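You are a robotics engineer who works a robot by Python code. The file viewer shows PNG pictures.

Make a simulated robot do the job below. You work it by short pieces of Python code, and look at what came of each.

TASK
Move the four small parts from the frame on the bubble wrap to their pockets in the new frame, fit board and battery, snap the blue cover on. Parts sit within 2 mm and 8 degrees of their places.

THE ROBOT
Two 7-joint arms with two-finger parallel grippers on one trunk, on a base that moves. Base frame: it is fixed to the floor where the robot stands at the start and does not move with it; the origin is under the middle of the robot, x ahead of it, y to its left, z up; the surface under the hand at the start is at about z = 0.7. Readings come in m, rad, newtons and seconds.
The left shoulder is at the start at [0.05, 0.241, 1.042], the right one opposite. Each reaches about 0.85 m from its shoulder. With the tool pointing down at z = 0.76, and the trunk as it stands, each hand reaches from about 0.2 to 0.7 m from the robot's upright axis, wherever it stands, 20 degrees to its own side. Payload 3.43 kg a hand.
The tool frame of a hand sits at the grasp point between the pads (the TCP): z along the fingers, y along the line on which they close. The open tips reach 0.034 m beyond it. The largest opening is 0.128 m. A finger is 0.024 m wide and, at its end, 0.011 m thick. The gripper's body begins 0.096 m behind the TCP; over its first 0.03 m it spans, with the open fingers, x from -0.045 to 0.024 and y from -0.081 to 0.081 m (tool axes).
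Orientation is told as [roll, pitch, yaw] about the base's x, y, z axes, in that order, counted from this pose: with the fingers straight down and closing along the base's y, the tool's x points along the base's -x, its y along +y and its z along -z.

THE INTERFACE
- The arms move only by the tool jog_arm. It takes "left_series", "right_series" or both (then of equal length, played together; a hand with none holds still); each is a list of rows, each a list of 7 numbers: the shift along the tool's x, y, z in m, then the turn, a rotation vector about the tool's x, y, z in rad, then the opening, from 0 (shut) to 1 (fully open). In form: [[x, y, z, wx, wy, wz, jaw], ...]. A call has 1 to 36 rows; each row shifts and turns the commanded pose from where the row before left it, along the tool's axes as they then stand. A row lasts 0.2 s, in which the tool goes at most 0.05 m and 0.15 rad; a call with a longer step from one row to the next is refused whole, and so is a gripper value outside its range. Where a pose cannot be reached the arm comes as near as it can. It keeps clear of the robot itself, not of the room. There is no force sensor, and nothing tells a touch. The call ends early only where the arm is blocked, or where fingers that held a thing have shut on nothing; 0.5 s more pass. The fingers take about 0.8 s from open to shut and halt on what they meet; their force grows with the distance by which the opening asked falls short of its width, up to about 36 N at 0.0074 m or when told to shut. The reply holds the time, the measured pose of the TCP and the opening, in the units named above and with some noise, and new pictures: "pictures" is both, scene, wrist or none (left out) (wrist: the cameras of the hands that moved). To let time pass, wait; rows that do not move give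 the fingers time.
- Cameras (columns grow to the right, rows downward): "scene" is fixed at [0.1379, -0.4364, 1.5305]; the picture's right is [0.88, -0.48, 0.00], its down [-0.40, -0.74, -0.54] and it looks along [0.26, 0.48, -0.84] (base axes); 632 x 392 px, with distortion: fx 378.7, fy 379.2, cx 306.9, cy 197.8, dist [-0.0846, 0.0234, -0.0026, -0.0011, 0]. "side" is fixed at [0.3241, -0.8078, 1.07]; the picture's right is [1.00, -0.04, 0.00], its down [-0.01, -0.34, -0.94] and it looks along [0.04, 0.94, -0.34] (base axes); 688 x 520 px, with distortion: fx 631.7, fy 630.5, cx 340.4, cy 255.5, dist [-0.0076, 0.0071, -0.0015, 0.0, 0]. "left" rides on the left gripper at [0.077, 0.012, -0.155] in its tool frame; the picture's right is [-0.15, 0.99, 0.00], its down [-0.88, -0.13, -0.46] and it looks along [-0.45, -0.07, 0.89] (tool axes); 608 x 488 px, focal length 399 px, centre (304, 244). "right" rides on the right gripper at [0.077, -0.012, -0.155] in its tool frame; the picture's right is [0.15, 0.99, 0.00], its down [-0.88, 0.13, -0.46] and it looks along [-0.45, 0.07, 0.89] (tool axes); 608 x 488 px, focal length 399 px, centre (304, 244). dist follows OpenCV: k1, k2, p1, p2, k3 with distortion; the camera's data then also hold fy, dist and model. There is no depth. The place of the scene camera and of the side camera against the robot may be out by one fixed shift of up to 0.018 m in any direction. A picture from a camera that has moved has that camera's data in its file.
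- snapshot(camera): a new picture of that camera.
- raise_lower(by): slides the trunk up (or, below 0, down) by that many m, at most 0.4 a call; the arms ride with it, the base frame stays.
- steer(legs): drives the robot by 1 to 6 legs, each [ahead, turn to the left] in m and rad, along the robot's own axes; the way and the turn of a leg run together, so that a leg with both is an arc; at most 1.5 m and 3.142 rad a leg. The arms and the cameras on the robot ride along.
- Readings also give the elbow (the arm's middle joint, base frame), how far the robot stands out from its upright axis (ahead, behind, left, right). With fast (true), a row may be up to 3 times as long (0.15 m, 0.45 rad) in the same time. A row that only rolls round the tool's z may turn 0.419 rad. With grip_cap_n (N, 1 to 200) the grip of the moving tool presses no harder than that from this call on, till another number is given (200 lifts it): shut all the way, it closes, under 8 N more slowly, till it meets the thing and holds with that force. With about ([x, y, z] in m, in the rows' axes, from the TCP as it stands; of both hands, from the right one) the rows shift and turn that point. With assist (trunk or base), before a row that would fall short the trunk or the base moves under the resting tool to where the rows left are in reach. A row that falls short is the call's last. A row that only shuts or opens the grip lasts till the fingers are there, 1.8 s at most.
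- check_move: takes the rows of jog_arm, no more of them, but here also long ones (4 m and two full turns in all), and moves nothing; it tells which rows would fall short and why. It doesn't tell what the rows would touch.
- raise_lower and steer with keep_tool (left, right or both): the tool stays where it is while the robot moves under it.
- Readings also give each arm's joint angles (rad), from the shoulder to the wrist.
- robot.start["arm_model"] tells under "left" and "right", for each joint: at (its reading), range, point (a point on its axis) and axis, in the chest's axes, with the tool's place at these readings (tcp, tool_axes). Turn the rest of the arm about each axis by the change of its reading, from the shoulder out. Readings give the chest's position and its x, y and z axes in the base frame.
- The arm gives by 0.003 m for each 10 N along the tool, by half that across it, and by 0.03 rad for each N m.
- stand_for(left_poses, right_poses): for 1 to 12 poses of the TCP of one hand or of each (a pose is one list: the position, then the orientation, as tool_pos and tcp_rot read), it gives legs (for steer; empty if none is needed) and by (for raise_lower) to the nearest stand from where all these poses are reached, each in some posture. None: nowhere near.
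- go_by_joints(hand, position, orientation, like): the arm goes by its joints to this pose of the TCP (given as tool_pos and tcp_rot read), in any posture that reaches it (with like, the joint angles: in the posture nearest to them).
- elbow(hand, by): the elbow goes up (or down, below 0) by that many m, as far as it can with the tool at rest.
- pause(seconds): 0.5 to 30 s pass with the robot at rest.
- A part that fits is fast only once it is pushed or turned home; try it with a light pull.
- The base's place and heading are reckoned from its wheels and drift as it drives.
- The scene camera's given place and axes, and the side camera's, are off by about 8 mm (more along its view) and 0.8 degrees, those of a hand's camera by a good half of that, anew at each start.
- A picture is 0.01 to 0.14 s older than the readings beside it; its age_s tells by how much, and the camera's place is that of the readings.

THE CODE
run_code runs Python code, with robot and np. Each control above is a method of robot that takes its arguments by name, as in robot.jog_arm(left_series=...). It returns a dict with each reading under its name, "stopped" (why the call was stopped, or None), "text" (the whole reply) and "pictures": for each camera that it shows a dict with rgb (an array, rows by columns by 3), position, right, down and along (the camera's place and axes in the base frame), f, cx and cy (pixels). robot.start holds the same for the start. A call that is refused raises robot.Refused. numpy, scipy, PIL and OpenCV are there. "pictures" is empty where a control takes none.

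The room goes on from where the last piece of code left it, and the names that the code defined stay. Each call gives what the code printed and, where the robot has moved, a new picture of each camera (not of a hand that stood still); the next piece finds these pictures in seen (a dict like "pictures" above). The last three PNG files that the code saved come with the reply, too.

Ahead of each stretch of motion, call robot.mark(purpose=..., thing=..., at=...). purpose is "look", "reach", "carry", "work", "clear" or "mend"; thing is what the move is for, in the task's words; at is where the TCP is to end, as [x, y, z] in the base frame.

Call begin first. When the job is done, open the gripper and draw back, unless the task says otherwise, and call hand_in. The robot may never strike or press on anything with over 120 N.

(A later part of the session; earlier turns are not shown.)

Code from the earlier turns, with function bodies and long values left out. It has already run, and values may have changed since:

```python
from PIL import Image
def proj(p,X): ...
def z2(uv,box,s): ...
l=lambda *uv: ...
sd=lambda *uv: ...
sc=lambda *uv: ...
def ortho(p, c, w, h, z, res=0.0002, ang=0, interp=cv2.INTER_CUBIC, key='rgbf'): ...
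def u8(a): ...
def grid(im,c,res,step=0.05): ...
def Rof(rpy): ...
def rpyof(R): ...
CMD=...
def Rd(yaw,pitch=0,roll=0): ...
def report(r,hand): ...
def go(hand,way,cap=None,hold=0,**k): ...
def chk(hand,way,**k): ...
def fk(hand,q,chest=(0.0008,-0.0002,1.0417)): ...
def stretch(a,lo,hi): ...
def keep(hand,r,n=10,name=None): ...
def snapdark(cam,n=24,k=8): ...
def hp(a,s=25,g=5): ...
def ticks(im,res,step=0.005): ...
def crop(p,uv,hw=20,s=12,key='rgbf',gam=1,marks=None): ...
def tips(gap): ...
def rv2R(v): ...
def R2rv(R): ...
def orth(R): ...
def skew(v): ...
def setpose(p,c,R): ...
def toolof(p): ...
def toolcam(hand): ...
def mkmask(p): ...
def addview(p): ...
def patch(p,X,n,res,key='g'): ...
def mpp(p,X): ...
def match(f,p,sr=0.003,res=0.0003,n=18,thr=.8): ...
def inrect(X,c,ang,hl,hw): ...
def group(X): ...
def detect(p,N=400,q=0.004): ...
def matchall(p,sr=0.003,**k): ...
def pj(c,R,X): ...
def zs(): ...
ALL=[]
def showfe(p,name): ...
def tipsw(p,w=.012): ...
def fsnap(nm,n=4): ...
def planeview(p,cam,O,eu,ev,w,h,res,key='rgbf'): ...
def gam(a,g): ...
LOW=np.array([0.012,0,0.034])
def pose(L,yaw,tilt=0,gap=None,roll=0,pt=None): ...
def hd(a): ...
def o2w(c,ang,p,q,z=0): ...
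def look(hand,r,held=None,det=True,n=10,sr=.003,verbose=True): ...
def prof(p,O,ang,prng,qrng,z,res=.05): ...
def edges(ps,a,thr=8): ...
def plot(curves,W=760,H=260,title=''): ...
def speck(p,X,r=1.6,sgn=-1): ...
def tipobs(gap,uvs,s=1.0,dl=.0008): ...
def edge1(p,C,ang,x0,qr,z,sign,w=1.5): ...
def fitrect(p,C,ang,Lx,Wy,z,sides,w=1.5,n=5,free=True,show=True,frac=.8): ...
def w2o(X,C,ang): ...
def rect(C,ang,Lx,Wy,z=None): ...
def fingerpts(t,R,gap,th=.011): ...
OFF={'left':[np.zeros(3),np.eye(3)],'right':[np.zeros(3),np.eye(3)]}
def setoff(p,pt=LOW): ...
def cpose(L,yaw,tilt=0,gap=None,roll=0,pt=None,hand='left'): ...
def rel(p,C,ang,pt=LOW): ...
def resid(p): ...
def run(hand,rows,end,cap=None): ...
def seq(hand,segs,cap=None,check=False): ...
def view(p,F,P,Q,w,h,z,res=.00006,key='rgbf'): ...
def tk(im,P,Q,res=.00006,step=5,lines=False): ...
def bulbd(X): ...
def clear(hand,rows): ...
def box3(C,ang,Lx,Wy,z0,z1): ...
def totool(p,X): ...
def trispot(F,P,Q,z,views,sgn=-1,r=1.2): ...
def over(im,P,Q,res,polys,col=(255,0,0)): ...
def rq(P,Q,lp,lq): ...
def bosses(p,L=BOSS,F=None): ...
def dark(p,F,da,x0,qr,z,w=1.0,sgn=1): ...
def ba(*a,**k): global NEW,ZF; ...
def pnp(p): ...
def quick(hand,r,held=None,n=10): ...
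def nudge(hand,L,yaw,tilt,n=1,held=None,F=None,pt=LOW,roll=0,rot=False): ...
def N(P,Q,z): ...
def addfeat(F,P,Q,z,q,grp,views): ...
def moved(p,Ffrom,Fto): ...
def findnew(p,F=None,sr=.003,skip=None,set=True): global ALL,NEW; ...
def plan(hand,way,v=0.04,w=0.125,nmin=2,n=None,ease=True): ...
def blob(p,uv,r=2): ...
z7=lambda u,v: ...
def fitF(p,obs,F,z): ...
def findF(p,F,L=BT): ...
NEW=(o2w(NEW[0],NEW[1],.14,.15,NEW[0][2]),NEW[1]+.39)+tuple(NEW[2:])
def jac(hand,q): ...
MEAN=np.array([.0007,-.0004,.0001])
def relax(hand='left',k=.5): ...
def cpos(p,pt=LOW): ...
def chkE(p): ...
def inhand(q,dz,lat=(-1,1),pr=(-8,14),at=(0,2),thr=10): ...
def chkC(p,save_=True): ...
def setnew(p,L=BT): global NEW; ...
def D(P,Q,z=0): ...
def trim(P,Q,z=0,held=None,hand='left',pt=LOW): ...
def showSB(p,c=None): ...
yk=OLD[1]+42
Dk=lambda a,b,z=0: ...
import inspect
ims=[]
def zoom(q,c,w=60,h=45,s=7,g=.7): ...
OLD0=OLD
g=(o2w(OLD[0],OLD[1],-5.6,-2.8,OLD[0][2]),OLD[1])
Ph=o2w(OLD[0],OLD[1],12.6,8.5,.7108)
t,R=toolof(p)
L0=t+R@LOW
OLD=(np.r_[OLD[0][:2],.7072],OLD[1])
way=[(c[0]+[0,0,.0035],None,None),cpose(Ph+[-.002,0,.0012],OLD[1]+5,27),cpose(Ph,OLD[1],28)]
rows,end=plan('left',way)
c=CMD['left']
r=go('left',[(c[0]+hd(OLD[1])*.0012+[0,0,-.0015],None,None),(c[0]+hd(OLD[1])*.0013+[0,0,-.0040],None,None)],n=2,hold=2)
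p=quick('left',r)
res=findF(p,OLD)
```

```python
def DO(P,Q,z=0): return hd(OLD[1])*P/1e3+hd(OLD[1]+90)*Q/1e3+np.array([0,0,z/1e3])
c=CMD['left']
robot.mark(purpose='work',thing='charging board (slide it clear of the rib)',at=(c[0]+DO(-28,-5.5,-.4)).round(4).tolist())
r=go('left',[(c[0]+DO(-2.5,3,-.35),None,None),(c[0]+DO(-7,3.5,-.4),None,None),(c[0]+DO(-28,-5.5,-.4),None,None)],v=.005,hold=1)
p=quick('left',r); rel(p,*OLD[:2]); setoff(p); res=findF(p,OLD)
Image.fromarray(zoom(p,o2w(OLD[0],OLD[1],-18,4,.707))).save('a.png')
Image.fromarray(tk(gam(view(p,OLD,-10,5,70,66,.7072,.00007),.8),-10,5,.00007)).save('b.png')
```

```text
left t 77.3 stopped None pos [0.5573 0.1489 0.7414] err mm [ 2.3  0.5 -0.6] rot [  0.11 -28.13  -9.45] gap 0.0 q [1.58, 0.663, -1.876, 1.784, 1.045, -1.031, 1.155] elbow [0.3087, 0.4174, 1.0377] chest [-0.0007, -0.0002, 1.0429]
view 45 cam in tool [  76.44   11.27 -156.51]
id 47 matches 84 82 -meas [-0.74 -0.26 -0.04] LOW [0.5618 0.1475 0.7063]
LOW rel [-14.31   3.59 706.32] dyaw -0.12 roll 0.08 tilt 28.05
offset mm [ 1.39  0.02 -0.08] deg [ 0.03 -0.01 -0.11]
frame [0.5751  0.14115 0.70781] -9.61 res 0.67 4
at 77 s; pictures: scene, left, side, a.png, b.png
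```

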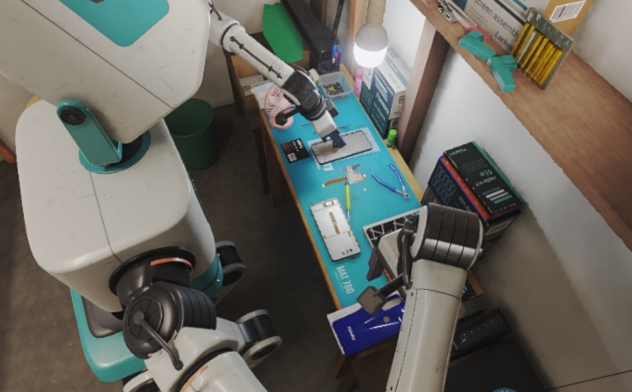

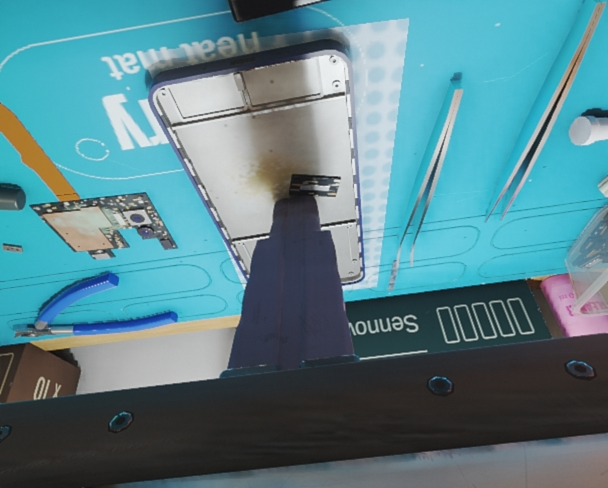

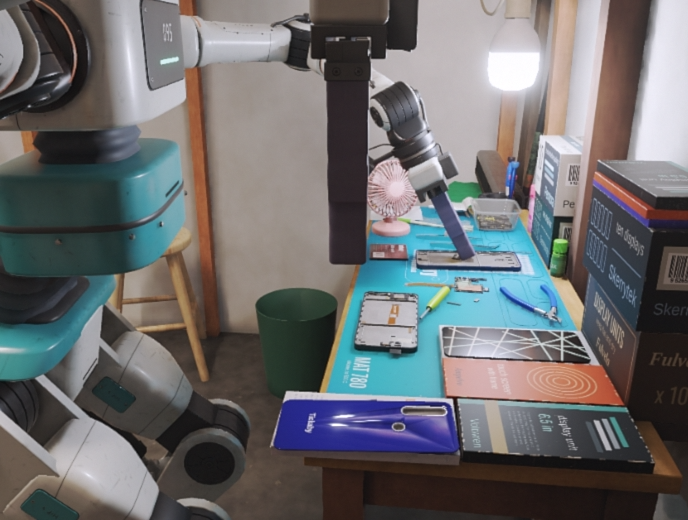

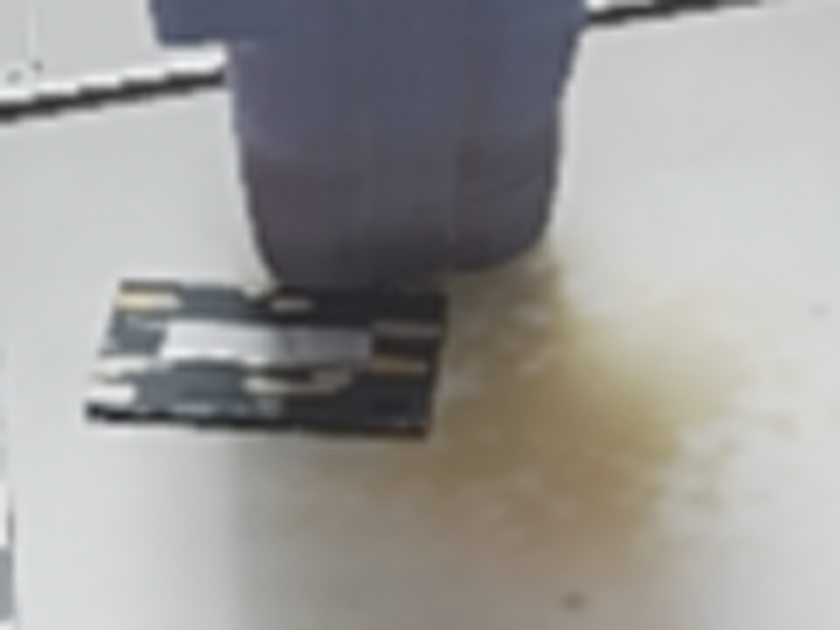

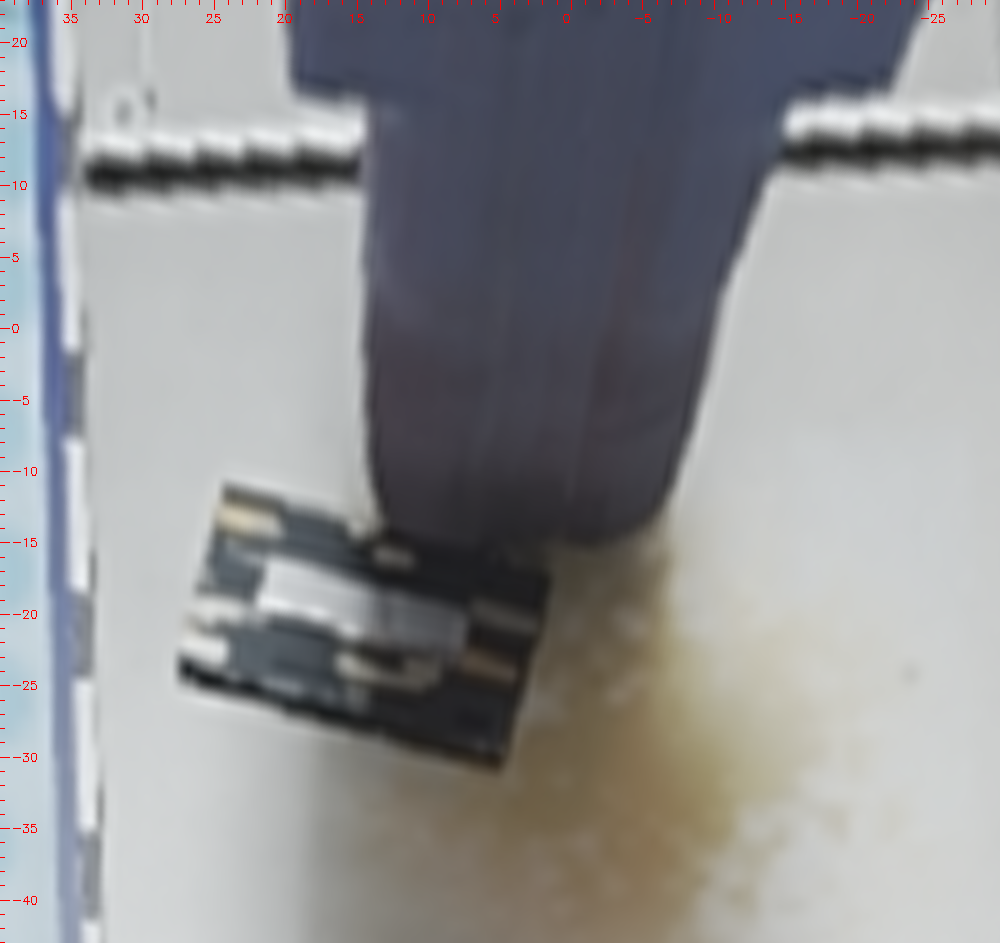

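```python
SB=(o2w(OLD[0],OLD[1],-20.5,14.4,.7072),OLD[1]+75)
g=(o2w(OLD[0],OLD[1],-5.3,-1.3,.7077),OLD[1]+1.5); res=findF(p,g); OLD=(np.r_[res[0][:2],.7077],res[1]); res=findF(p,OLD)
print(SB,w2o(SB[0],*OLD))
Lg=SB[0]-hd(SB[1])*.0025; Lg[2]=.7103
OFF['left'][0]=np.array([.0006,-.0004,.0002])
c=CMD['left']
way=[(c[0]+DO(.7,0,4),None,None),cpose(Lg+[.002,-.003,.0028],30,22,.012),cpose(Lg,SB[1],16,.0195)]
rows,end=plan('left',way); clear('left',rows); chk('left',way)
```

```text
frame [0.56971 0.14126 0.7076 ] -7.56 res 0.08 4
frame [0.56973 0.14124 0.70757] -7.54 res 0.06 4
(array([0.55742717, 0.15921537, 0.7072    ]), np.float64(65.58670458089536)) [-14.54055809  16.18031669 707.2       ]
bulb mm [96, 95, 94, 92, 88, 82, 75, 67, 61, 54, 46, 39, 31, 25, 22] fan 0.037 z [8, 10, 11, 11, 12, 12, 13, 13, 13, 13, 12, 12, 11, 10, 10]
15 every row is in reach
at 77 s; pictures: scene, side
```

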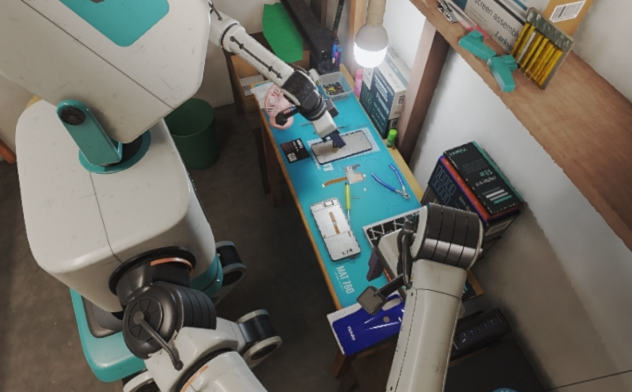

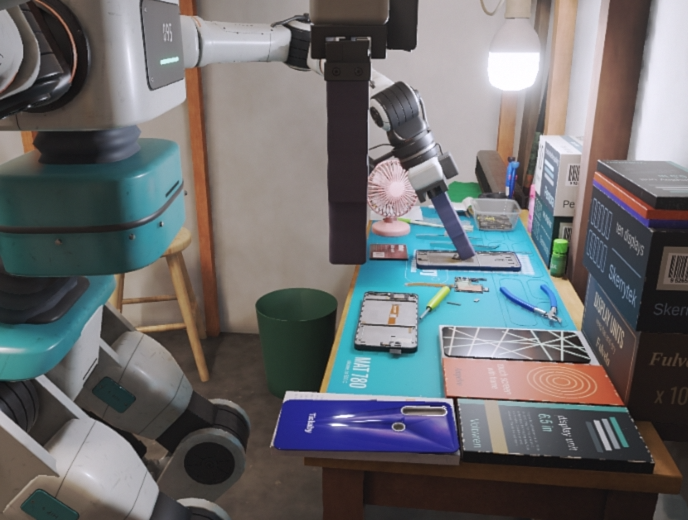

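```python
TS=17
robot.mark(purpose='reach',thing='charging board (small part)',at=pose(np.r_[Lg[:2],.7065],SB[1],TS)[0].round(4).tolist())
way=[(c[0]+DO(.7,0,4),None,None),cpose(Lg+[.002,-.003,.0028],30,22,.012),cpose(Lg,SB[1],TS,.0195)]
r=go('left',way,hold=1)
p=look('left',r,verbose=False); rel(p,*SB); setoff(p); res=findF(p,OLD)
Image.fromarray(zoom(p,SB[0])).save('a.png')
Image.fromarray(tk(gam(view(p,SB,0,0,60,56,.7075,.00007),.8),0,0,.00007)).save('b.png')
for q in ALL[-2:]:
    for z in (.7072,.7078): fitrect(q,SB[0],SB[1],24,13,z,{0:1,1:1,2:1,3:1})
```

```text
left t 81.0 stopped None pos [0.5562 0.1582 0.7462] err mm [-0.2 -0.6  0.1] rot [ -0.11 -17.19  65.66] gap 0.0202 q [1.543, 0.351, -1.751, 1.335, 1.335, -1.543, 2.157] elbow [0.3476, 0.3279, 1.027] chest [-0.0001, -0.0, 1.0396]
view 46 cam in tool [  77.2    10.47 -155.06]
id 48 matches 79 76 tool [0.5569 0.1576 0.7458] -cmd [ 0.52 -1.18 -0.36] -meas [ 0.15 -0.29 -0.32] rpy [ -0.05 -17.17  65.51] LOW [0.5564 0.1563 0.7097]
LOW rel [ -3.11  -0.27 709.73] dyaw -0.07 roll -0.05 tilt 17.17
offset mm [ 0.59 -1.07 -0.37] deg [ 0.17 -0.13 -0.2 ]
frame [0.56989 0.14111 0.70777] -7.48 res 0.31 9
rect [0.55696 0.15943 0.7072 ] ang 64.95 L 24.14 W 14.47 res 0.13 19
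rect [0.55635 0.15954 0.7078 ] ang 64.90 L 24.01 W 14.42 res 0.14 19
rect [0.55716 0.15921 0.7072 ] ang 64.75 L 24.92 W 12.97 res 0.18 18
rect [0.55694 0.15881 0.7078 ] ang 64.73 L 24.81 W 12.97 res 0.17 18
at 81 s; pictures: scene, left, side, a.png, b.png
```

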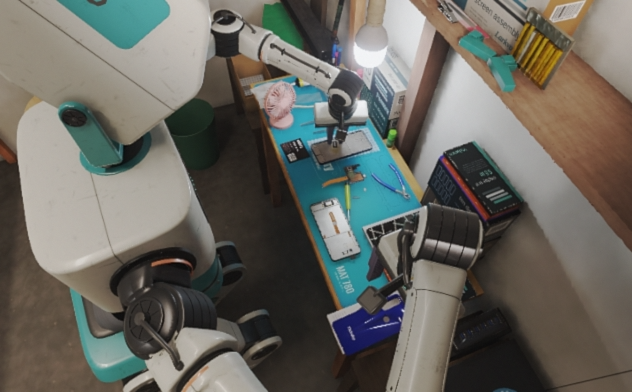

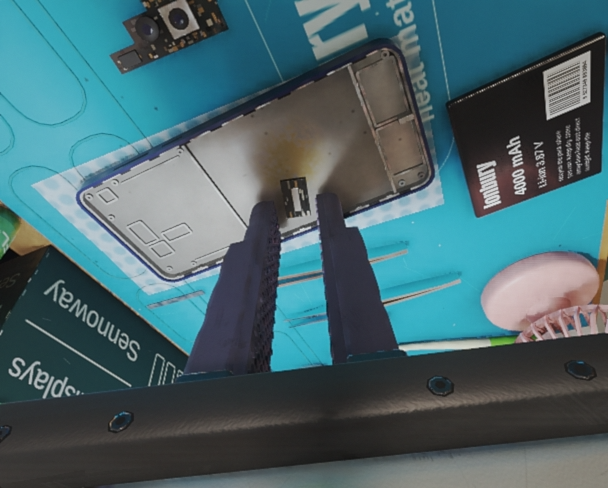

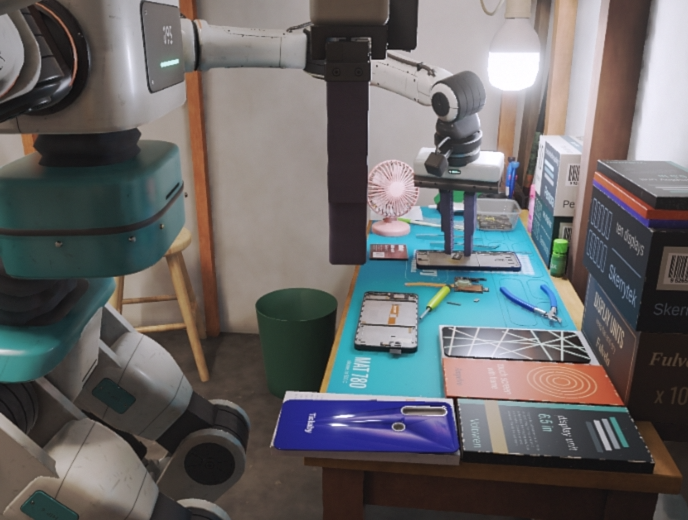

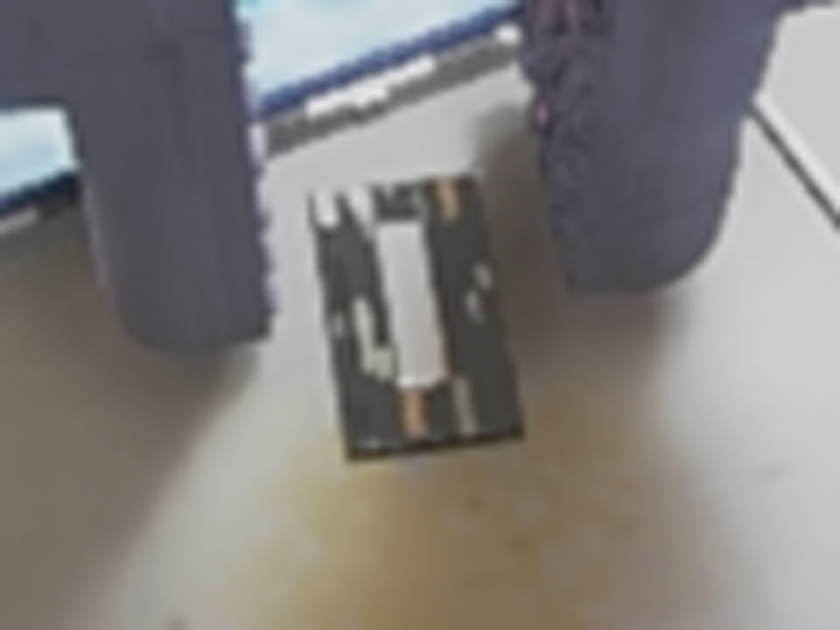

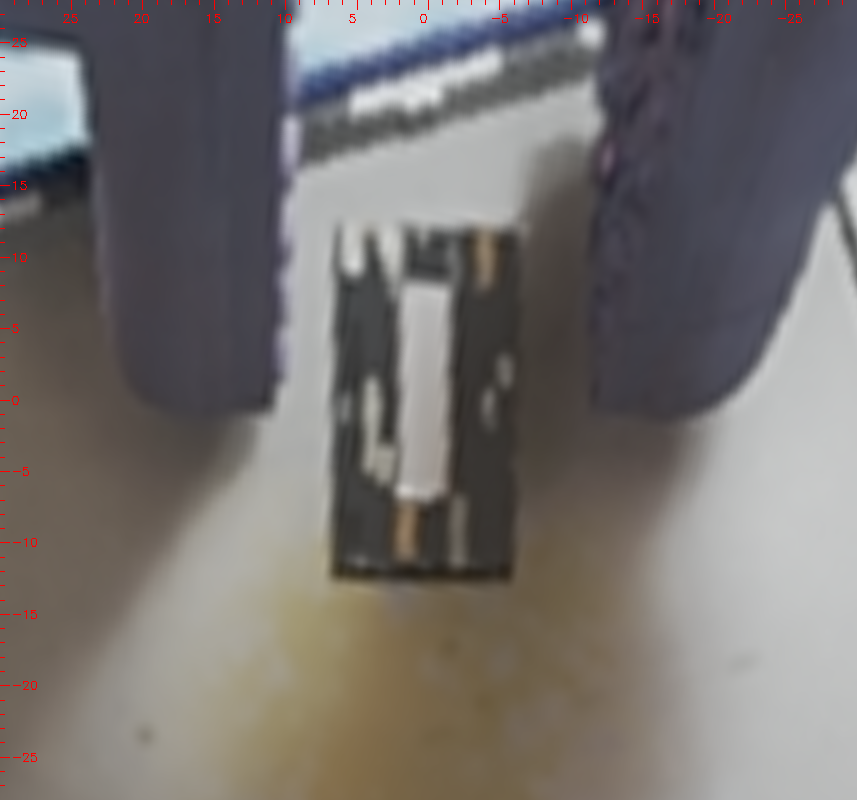

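```python
SB=(np.array([.55726,.1594,.7069]),64.8)
c=CMD['left']; r=go('left',[(c[0]+[0,0.0001,-.0035],None,None)],n=2,hold=2,cap=4)
p=quick('left',r); rel(p,*SB); setoff(p)
Image.fromarray(tk(gam(view(p,SB,0,0,60,56,.7069,.00007),.8),0,0,.00007)).save('b.png')
```

```text
left t 81.8 stopped None pos [0.5562 0.1595 0.7427] err mm [-0.2  0.6  0.1] rot [ -0.11 -17.19  65.66] gap 0.0202 q [1.536, 0.351, -1.751, 1.33, 1.33, -1.536, 2.154] elbow [0.3473, 0.3286, 1.0268] chest [-0.0001, 0.0001, 1.0397]
view 47 cam in tool [  78.4    11.63 -154.81]
id 49 matches 79 78 -meas [ 1.46 -0.52  0.12] LOW [0.5568 0.1571 0.7063]
LOW rel [ -2.3   -0.58 706.31] dyaw 0.68 roll -0.03 tilt 17.14
offset mm [ 1.01 -0.36 -0.29] deg [ 0.15 -0.09 -0.23]
at 82 s; pictures: scene, left, side, b.png
```

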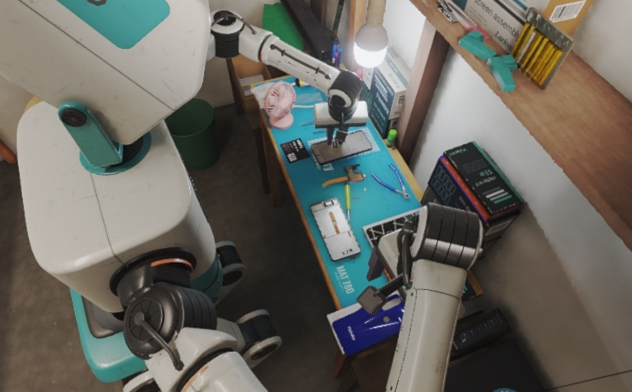

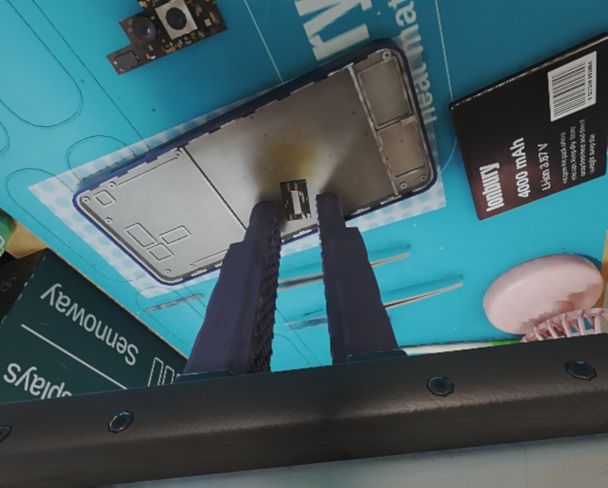

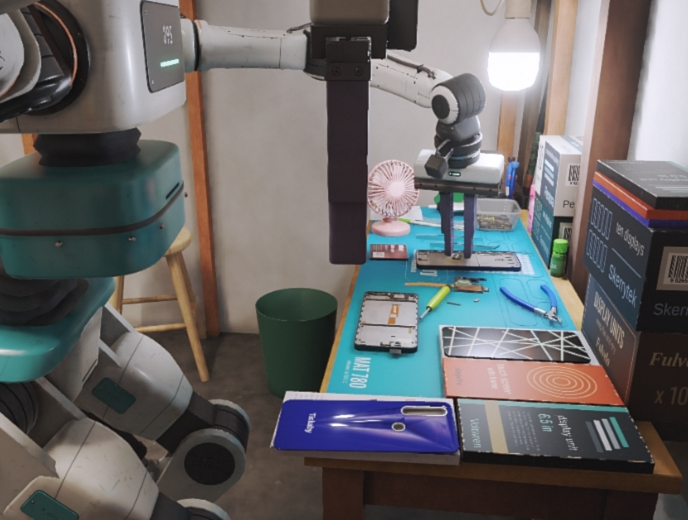

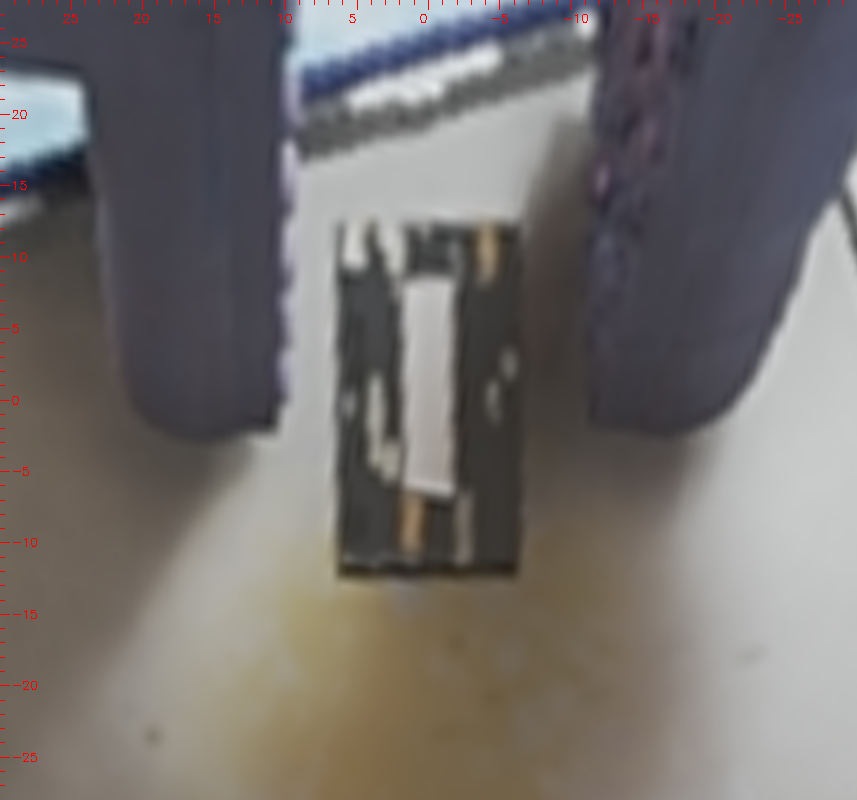

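```python
r=seq('left',[0.0],cap=4)
p=quick('left',r); rel(p,*SB); setoff(p); pg=p
Image.fromarray(tk(gam(view(p,SB,0,0,60,56,.7069,.00007),.8),0,0,.00007)).save('b.png')
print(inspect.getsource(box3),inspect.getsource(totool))
Image.fromarray(np.hstack([tk(gam(view(ALL[i],NEW,-70,-14,52,36,.7062,.00007),.8),-70,-14,.00007) for i in (27,32)])).save('a.png')
```

```text
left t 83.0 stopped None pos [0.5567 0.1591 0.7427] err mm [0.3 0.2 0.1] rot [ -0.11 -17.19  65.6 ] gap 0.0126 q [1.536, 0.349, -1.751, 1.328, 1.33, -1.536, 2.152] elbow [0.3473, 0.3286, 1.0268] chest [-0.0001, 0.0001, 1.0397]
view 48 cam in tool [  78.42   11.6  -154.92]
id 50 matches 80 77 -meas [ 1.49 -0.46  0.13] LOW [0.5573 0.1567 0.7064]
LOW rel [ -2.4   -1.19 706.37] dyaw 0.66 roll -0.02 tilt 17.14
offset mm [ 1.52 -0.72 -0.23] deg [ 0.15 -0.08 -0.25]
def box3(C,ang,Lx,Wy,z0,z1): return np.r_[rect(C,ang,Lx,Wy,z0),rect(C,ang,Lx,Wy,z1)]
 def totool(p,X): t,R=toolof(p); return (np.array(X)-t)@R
at 83 s; pictures: scene, left, side, b.png, a.png
```

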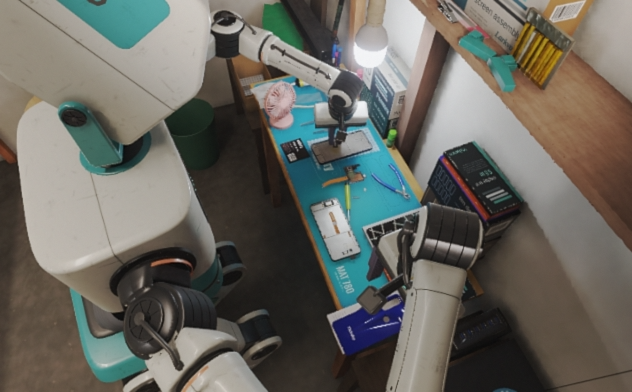

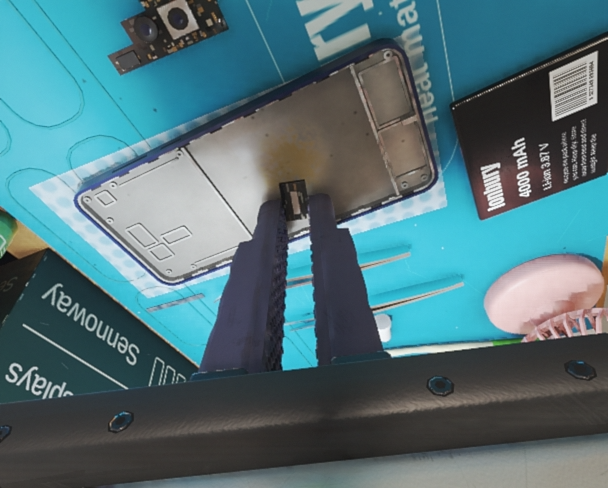

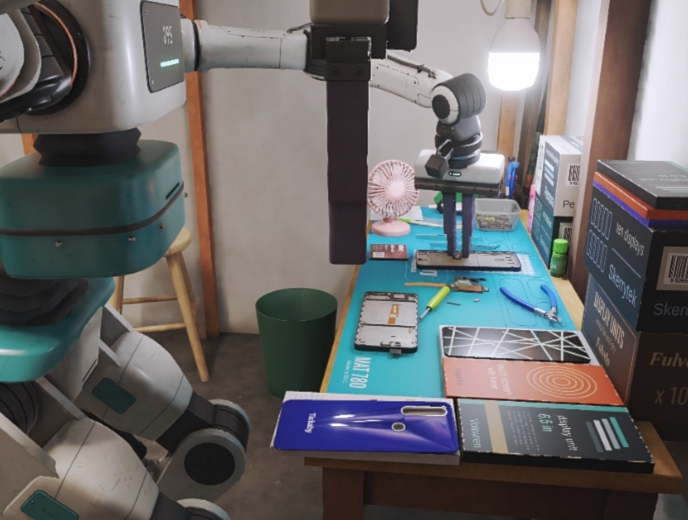

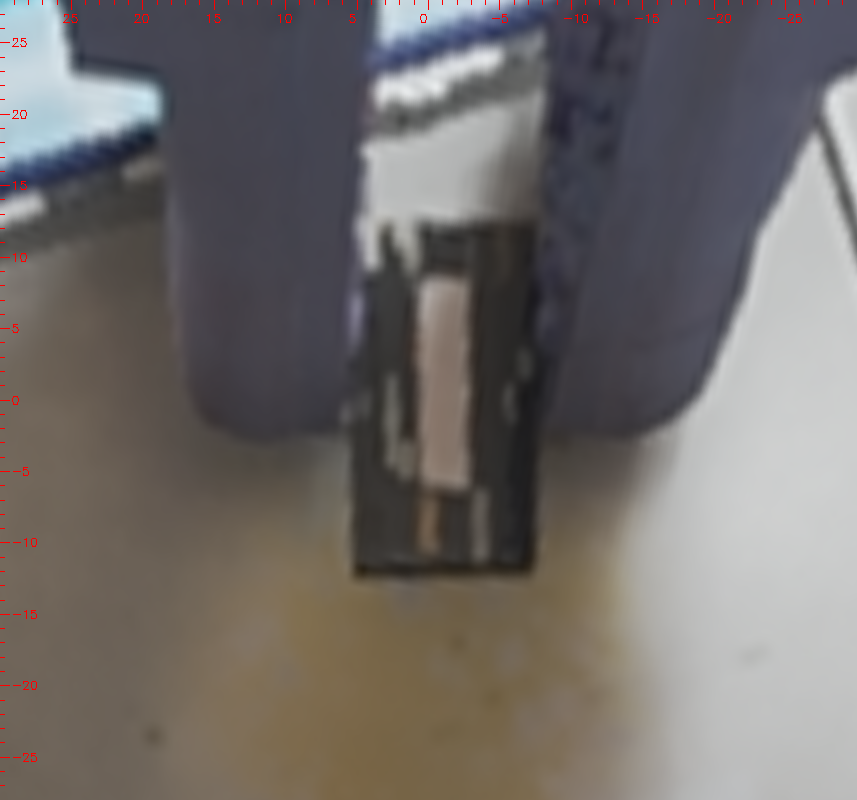

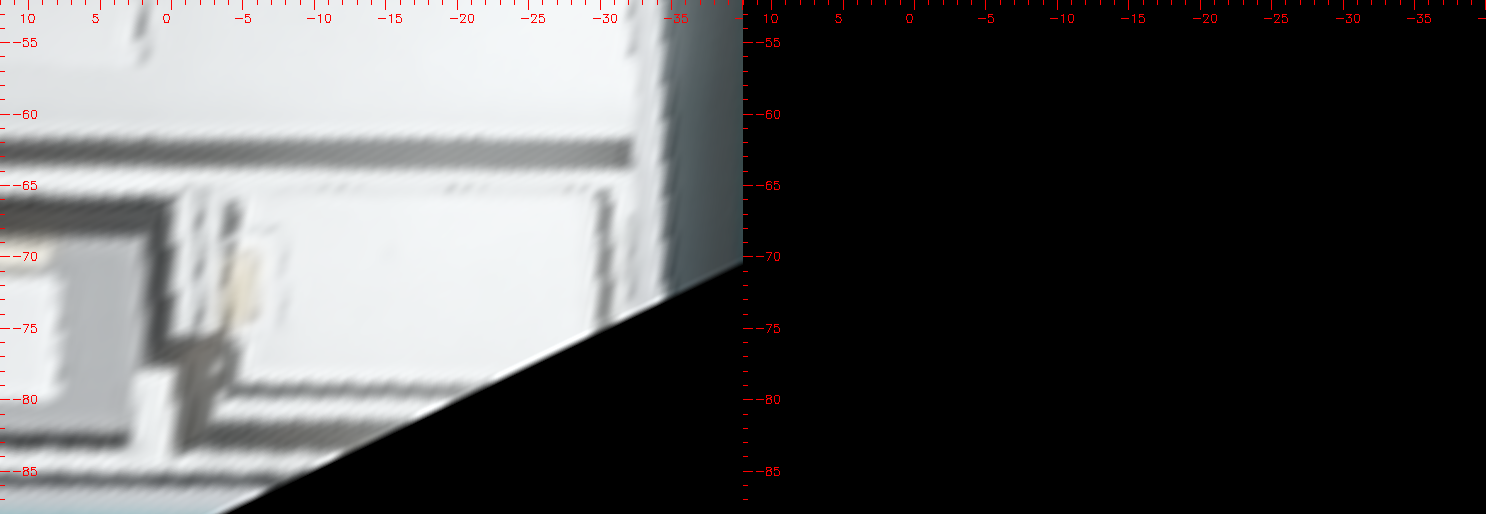

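```python
good=[]
for q in ALL:
    uv=proj(q,N(-72,-17,.706)); 
    if 10<uv[0]<598 and 10<uv[1]<470 and q['mask'][int(uv[1]),int(uv[0])]: good.append(q['id']); print(q['id'],uv.round(),(q['position']-N(-72,-17,.706)).round(3))
ims=[tk(stretch(view(ALL[i],NEW,-70,-10,62,32,.7062,.00009)),-70,-10,.00009) for i in good[:3]+good[-5:]]
Image.fromarray(np.vstack([np.hstack(ims[i:i+2]) for i in range(0,8,2)])).save('a.png')
```

```text
0 [ 13. 172.] [-0.08   0.328  0.427]
1 [367. 105.] [-0.052 -0.083  0.462]
3 [ 73. 167.] [-0.01   0.17   0.264]
10 [304. 229.] [ 0.146 -0.036  0.184]
11 [306. 239.] [ 0.145 -0.034  0.173]
12 [305. 241.] [ 0.144 -0.036  0.172]
13 [305. 241.] [ 0.144 -0.037  0.172]
14 [305. 241.] [ 0.144 -0.037  0.171]
15 [304. 241.] [ 0.144 -0.038  0.172]
16 [302. 239.] [ 0.142 -0.038  0.172]
17 [305. 241.] [ 0.144 -0.037  0.172]
18 [304. 241.] [ 0.144 -0.037  0.172]
19 [304. 241.] [ 0.144 -0.037  0.172]
21 [303. 232.] [ 0.167 -0.04   0.172]
25 [588. 124.] [-0.155 -0.105  0.146]
26 [587. 129.] [-0.156 -0.105  0.141]
27 [586. 128.] [-0.155 -0.105  0.141]
Traceback (most recent call last):
  File "code83", line 5, in <module>
    ims=[tk(stretch(view(ALL[i],NEW,-70,-10,62,32,.7062,.00009)),-70,-10,.00009) for i in good[:3]+good[-5:]]
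            ~~~~~~~^^^^^^^^^^^^^^^^^^^^^^^^^^^^^^^^^^^^^^^^^^^^^
TypeError: stretch() missing 2 required positional arguments: 'lo' and 'hi'
at 83 s; pictures: none, as the robot has not moved
```

```python
ims=[tk(stretch(view(ALL[i],NEW,-70,-10,62,32,.7062,.00009),60,250),-70,-10,.00009) for i in [3,10,11,16,19,21,25,27]]
Image.fromarray(np.vstack([np.hstack(ims[i:i+2]) for i in range(0,8,2)])).save('a.png')
ims=[tk(stretch(view(ALL[i],OLD,-70,0,84,32,.7070,.00009),20,220),-70,0,.00009) for i in [47,48]]
Image.fromarray(np.vstack(ims)).save('b.png')
```

```text
at 83 s; pictures: a.png, b.png
```

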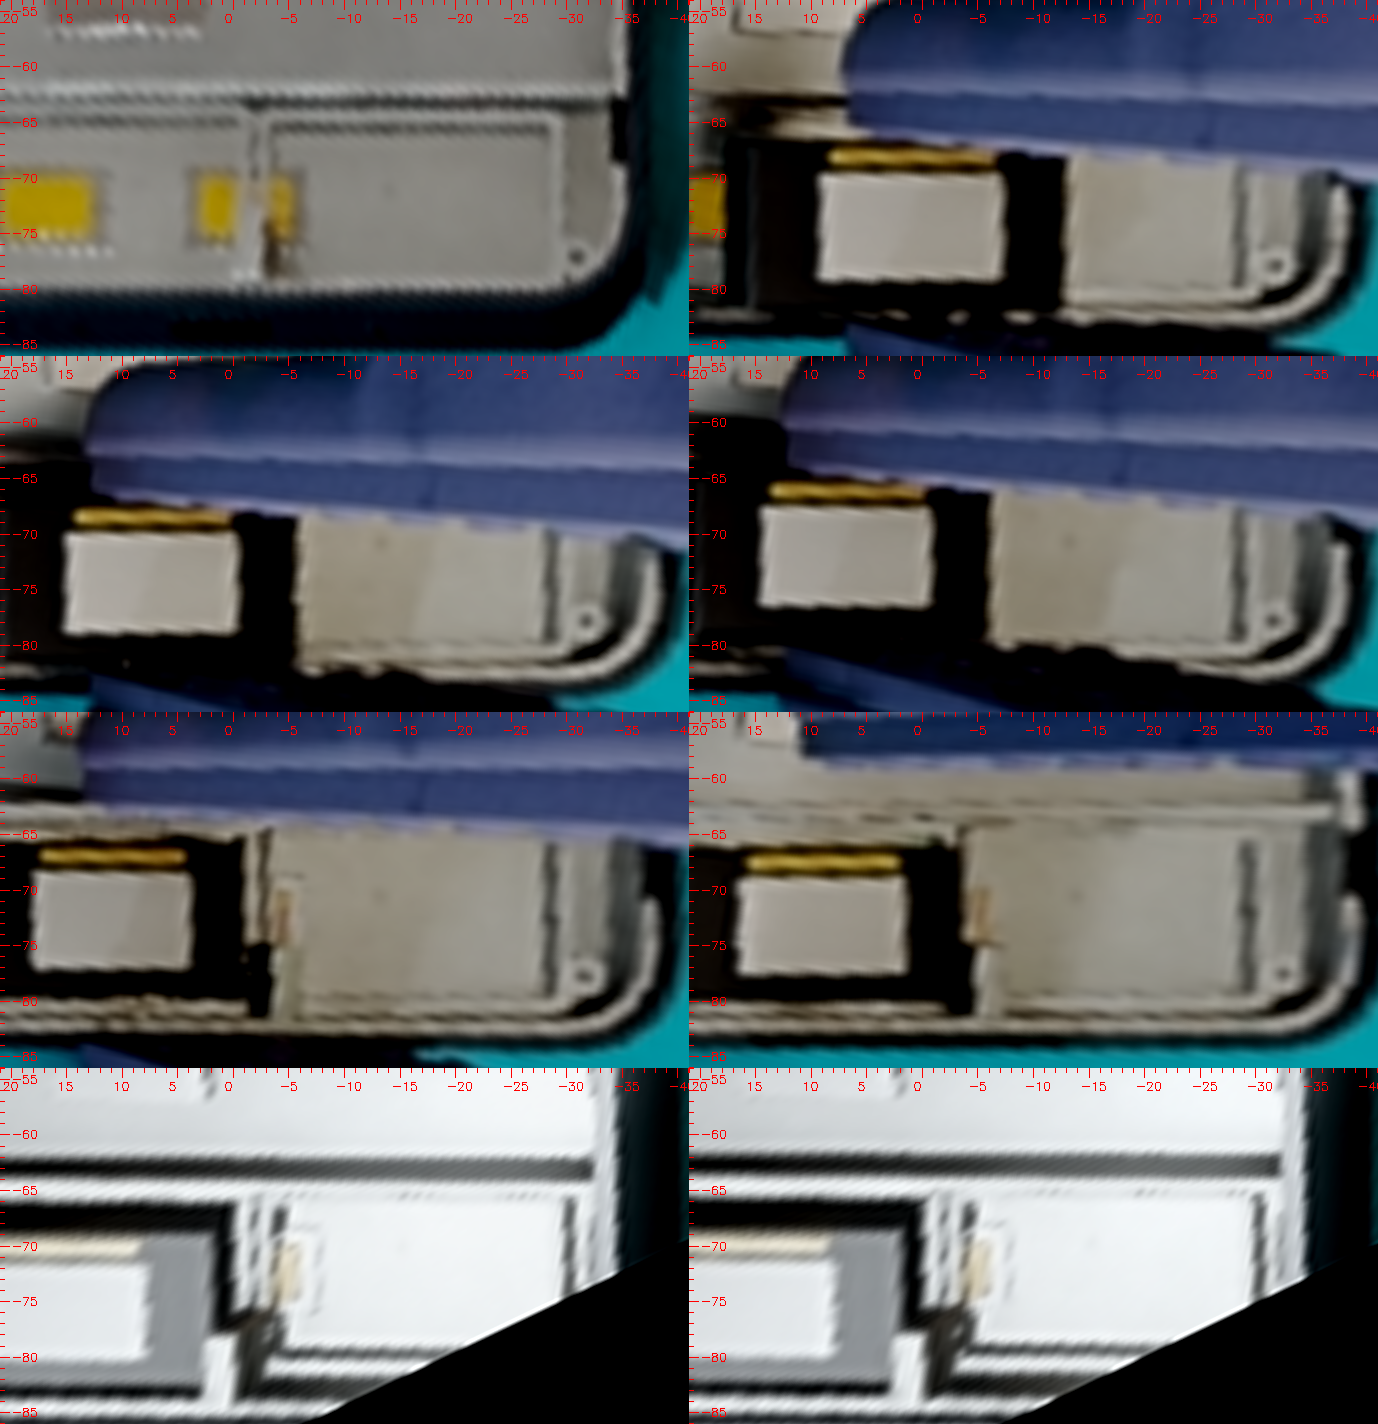

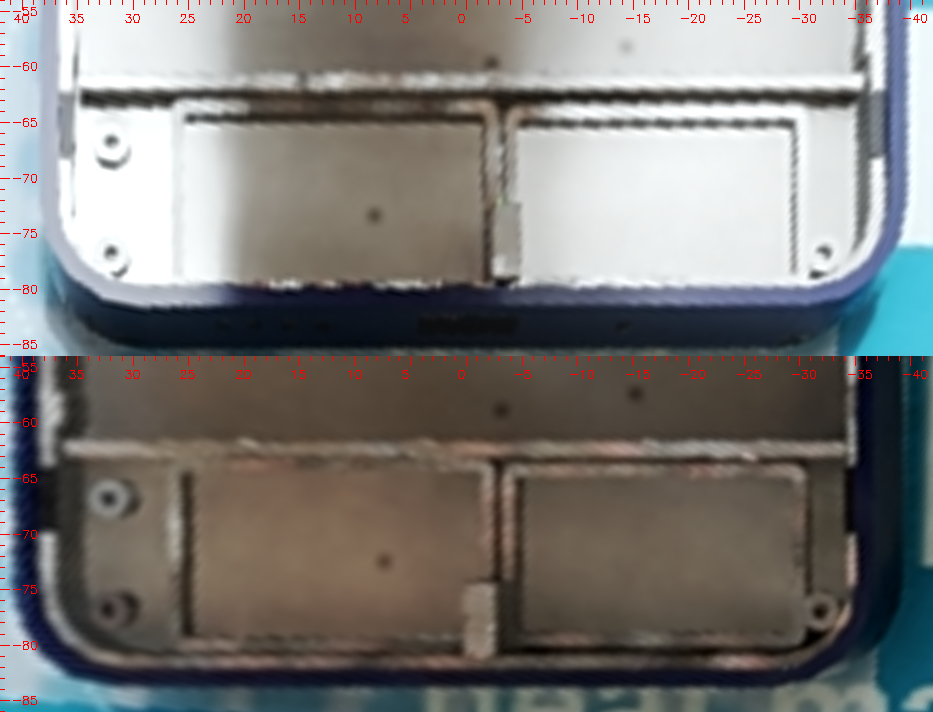

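```python
Cb,ab,Lb,Wb=fitrect(pg,o2w(SB[0],SB[1],0,-1.3,.7069),SB[1],24,13,.7069,{0:(1,(-5,2),.7075),1:(1,(4,11),.7069),2:(1,(-5,5),.7063),3:(1,(-11,-4),.7072)})
rel(pg,Cb,ab)
PT=totool(pg,Cb); HELD=totool(pg,box3(Cb,ab,26,15,.706,.709)); t,R=toolof(pg); dyaw=np.degrees(rpyof(R)[2])-ab; print(PT,dyaw)
yb=NEW[1]+90+dyaw
T=N(-72,-17,.7140)
OFF['left'][0]=MEAN.copy()
c=CMD['left']
way=[(c[0]+[-.001,-.001,.012],None,None),cpose([.52,.125,.745],48,TS+3,pt=PT),cpose(T+[.012,.014,.018],yb+5,TS,pt=PT),cpose(T,yb,17.14,pt=PT)]
rows,end=plan('left',way,v=.025); clear('left',rows); chk('left',way,v=.025)
```

```text
rect [0.55818 0.15899 0.7069 ] ang 65.35 L 24.14 W 12.97 res 0.08 20
LOW rel [ -2.42  -0.16 706.37] dyaw 0.11 roll -0.02 tilt 17.14
[0.00952975 0.00015177 0.03420935] 0.1065811296040664
bulb mm [25, 26, 44, 74, 96, 114, 131, 147, 162, 172, 178, 184, 191, 201, 207] fan 0.099 z [11, 19, 31, 41, 44, 44, 44, 43, 41, 40, 38, 35, 31, 21, 13]
15 every row is in reach
at 83 s; pictures: scene, side
```

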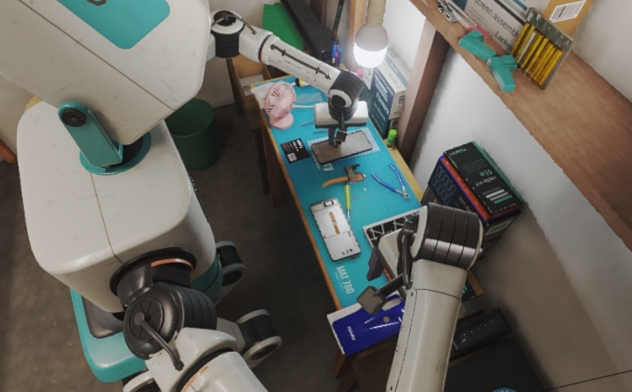

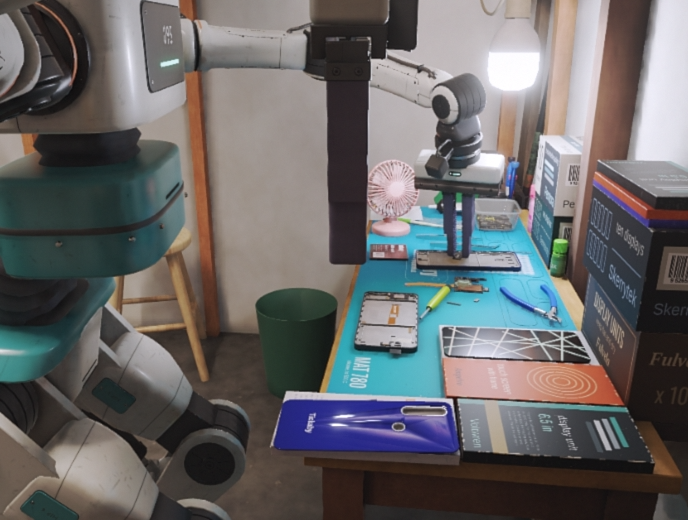

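```python
robot.mark(purpose='carry',thing='charging board (small part)',at=pose(N(-72,-17,.7109),yb,17.14,pt=PT)[0].round(4).tolist())
way=[(c[0]+[-.001,-.001,.012],None,None),cpose([.52,.125,.745],48,TS+3,pt=PT),cpose(T+[.012,.014,.018],yb+5,TS,pt=PT),cpose(T+[0,0,.003],yb,17.14,pt=PT),cpose(T,yb,17.14,pt=PT)]
r=go('left',way,v=.025,hold=1)
p=look('left',r,held=HELD,verbose=False); rel(p,*NEW[:2],pt=PT); setoff(p,PT); res=findF(p,(np.r_[NEW[0][:2],.7072],NEW[1])); print(w2o(res[0],*NEW[:2]))
Image.fromarray(tk(gam(view(p,NEW,-66,-10,70,50,.7062,.00007),.9),-66,-10,.00007)).save('b.png')
t,R=toolof(p); X=t+R@PT; yy=np.degrees(rpyof(R)[2])-dyaw
Image.fromarray(np.hstack([tk(gam(view(pg,(Cb,ab),0,0,40,40,.7069,.00007),.8),0,0,.00007),tk(gam(view(p,(X,yy),0,0,40,40,X[2],.00007),.8),0,0,.00007)])).save('a.png')
def fitSB(p):
    t,R=toolof(p); X=t+R@PT; yy=np.degrees(rpyof(R)[2])-dyaw; z=X[2]
    o=fitrect(p,X,yy,24,13,z,{0:(1,(-5,2),z+.0006),1:(1,(4,11),z),2:(1,(-5,5),z-.0006),3:(1,(-11,-4),z+.0003)},w=1.0); print('in hand',w2o(o[0],X,yy).round(2),round(o[1]-yy,2),'in NEW',w2o(o[0],*NEW[:2]).round(2),round(o[1]-NEW[1],2))
fitSB(p)
```

```text
left t 86.5 stopped None pos [ 0.4099 -0.0021  0.7502] err mm [ 0.4 -1.   0.8] rot [  0.   -16.84  -8.48] gap 0.0126 q [1.559, 0.26, -1.782, 1.929, 1.182, -1.372, 1.592] elbow [0.3536, 0.302, 1.0372] chest [0.0002, 0.0006, 1.044]
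view 49 cam in tool [  78.07   10.64 -153.4 ]
id 51 matches 52 52 tool [ 0.4101 -0.0028  0.749 ] -cmd [ 0.63 -1.71 -0.35] -meas [ 0.52 -0.28 -0.08] rpy [  0.1  -16.88  -8.49] LOW [ 0.4085 -0.0025  0.713 ]
LOW rel [-70.86 -16.92 713.55] dyaw 90.65 roll 0.10 tilt 16.88
offset mm [ 0.53 -1.53 -0.35] deg [0.29 0.16 0.33]
frame [ 0.41659 -0.07544  0.70699] -99.09 res 0.25 9
[  0.0329594    0.21351524 706.99166074]
rect [ 0.41089 -0.00296  0.71355] ang -8.34 L 24.07 W 12.60 res 0.22 18
in hand [ -0.02  -0.24 713.55] 0.26 in NEW [-70.62 -16.93 713.55] 90.8
at 87 s; pictures: scene, left, side, b.png, a.png
```

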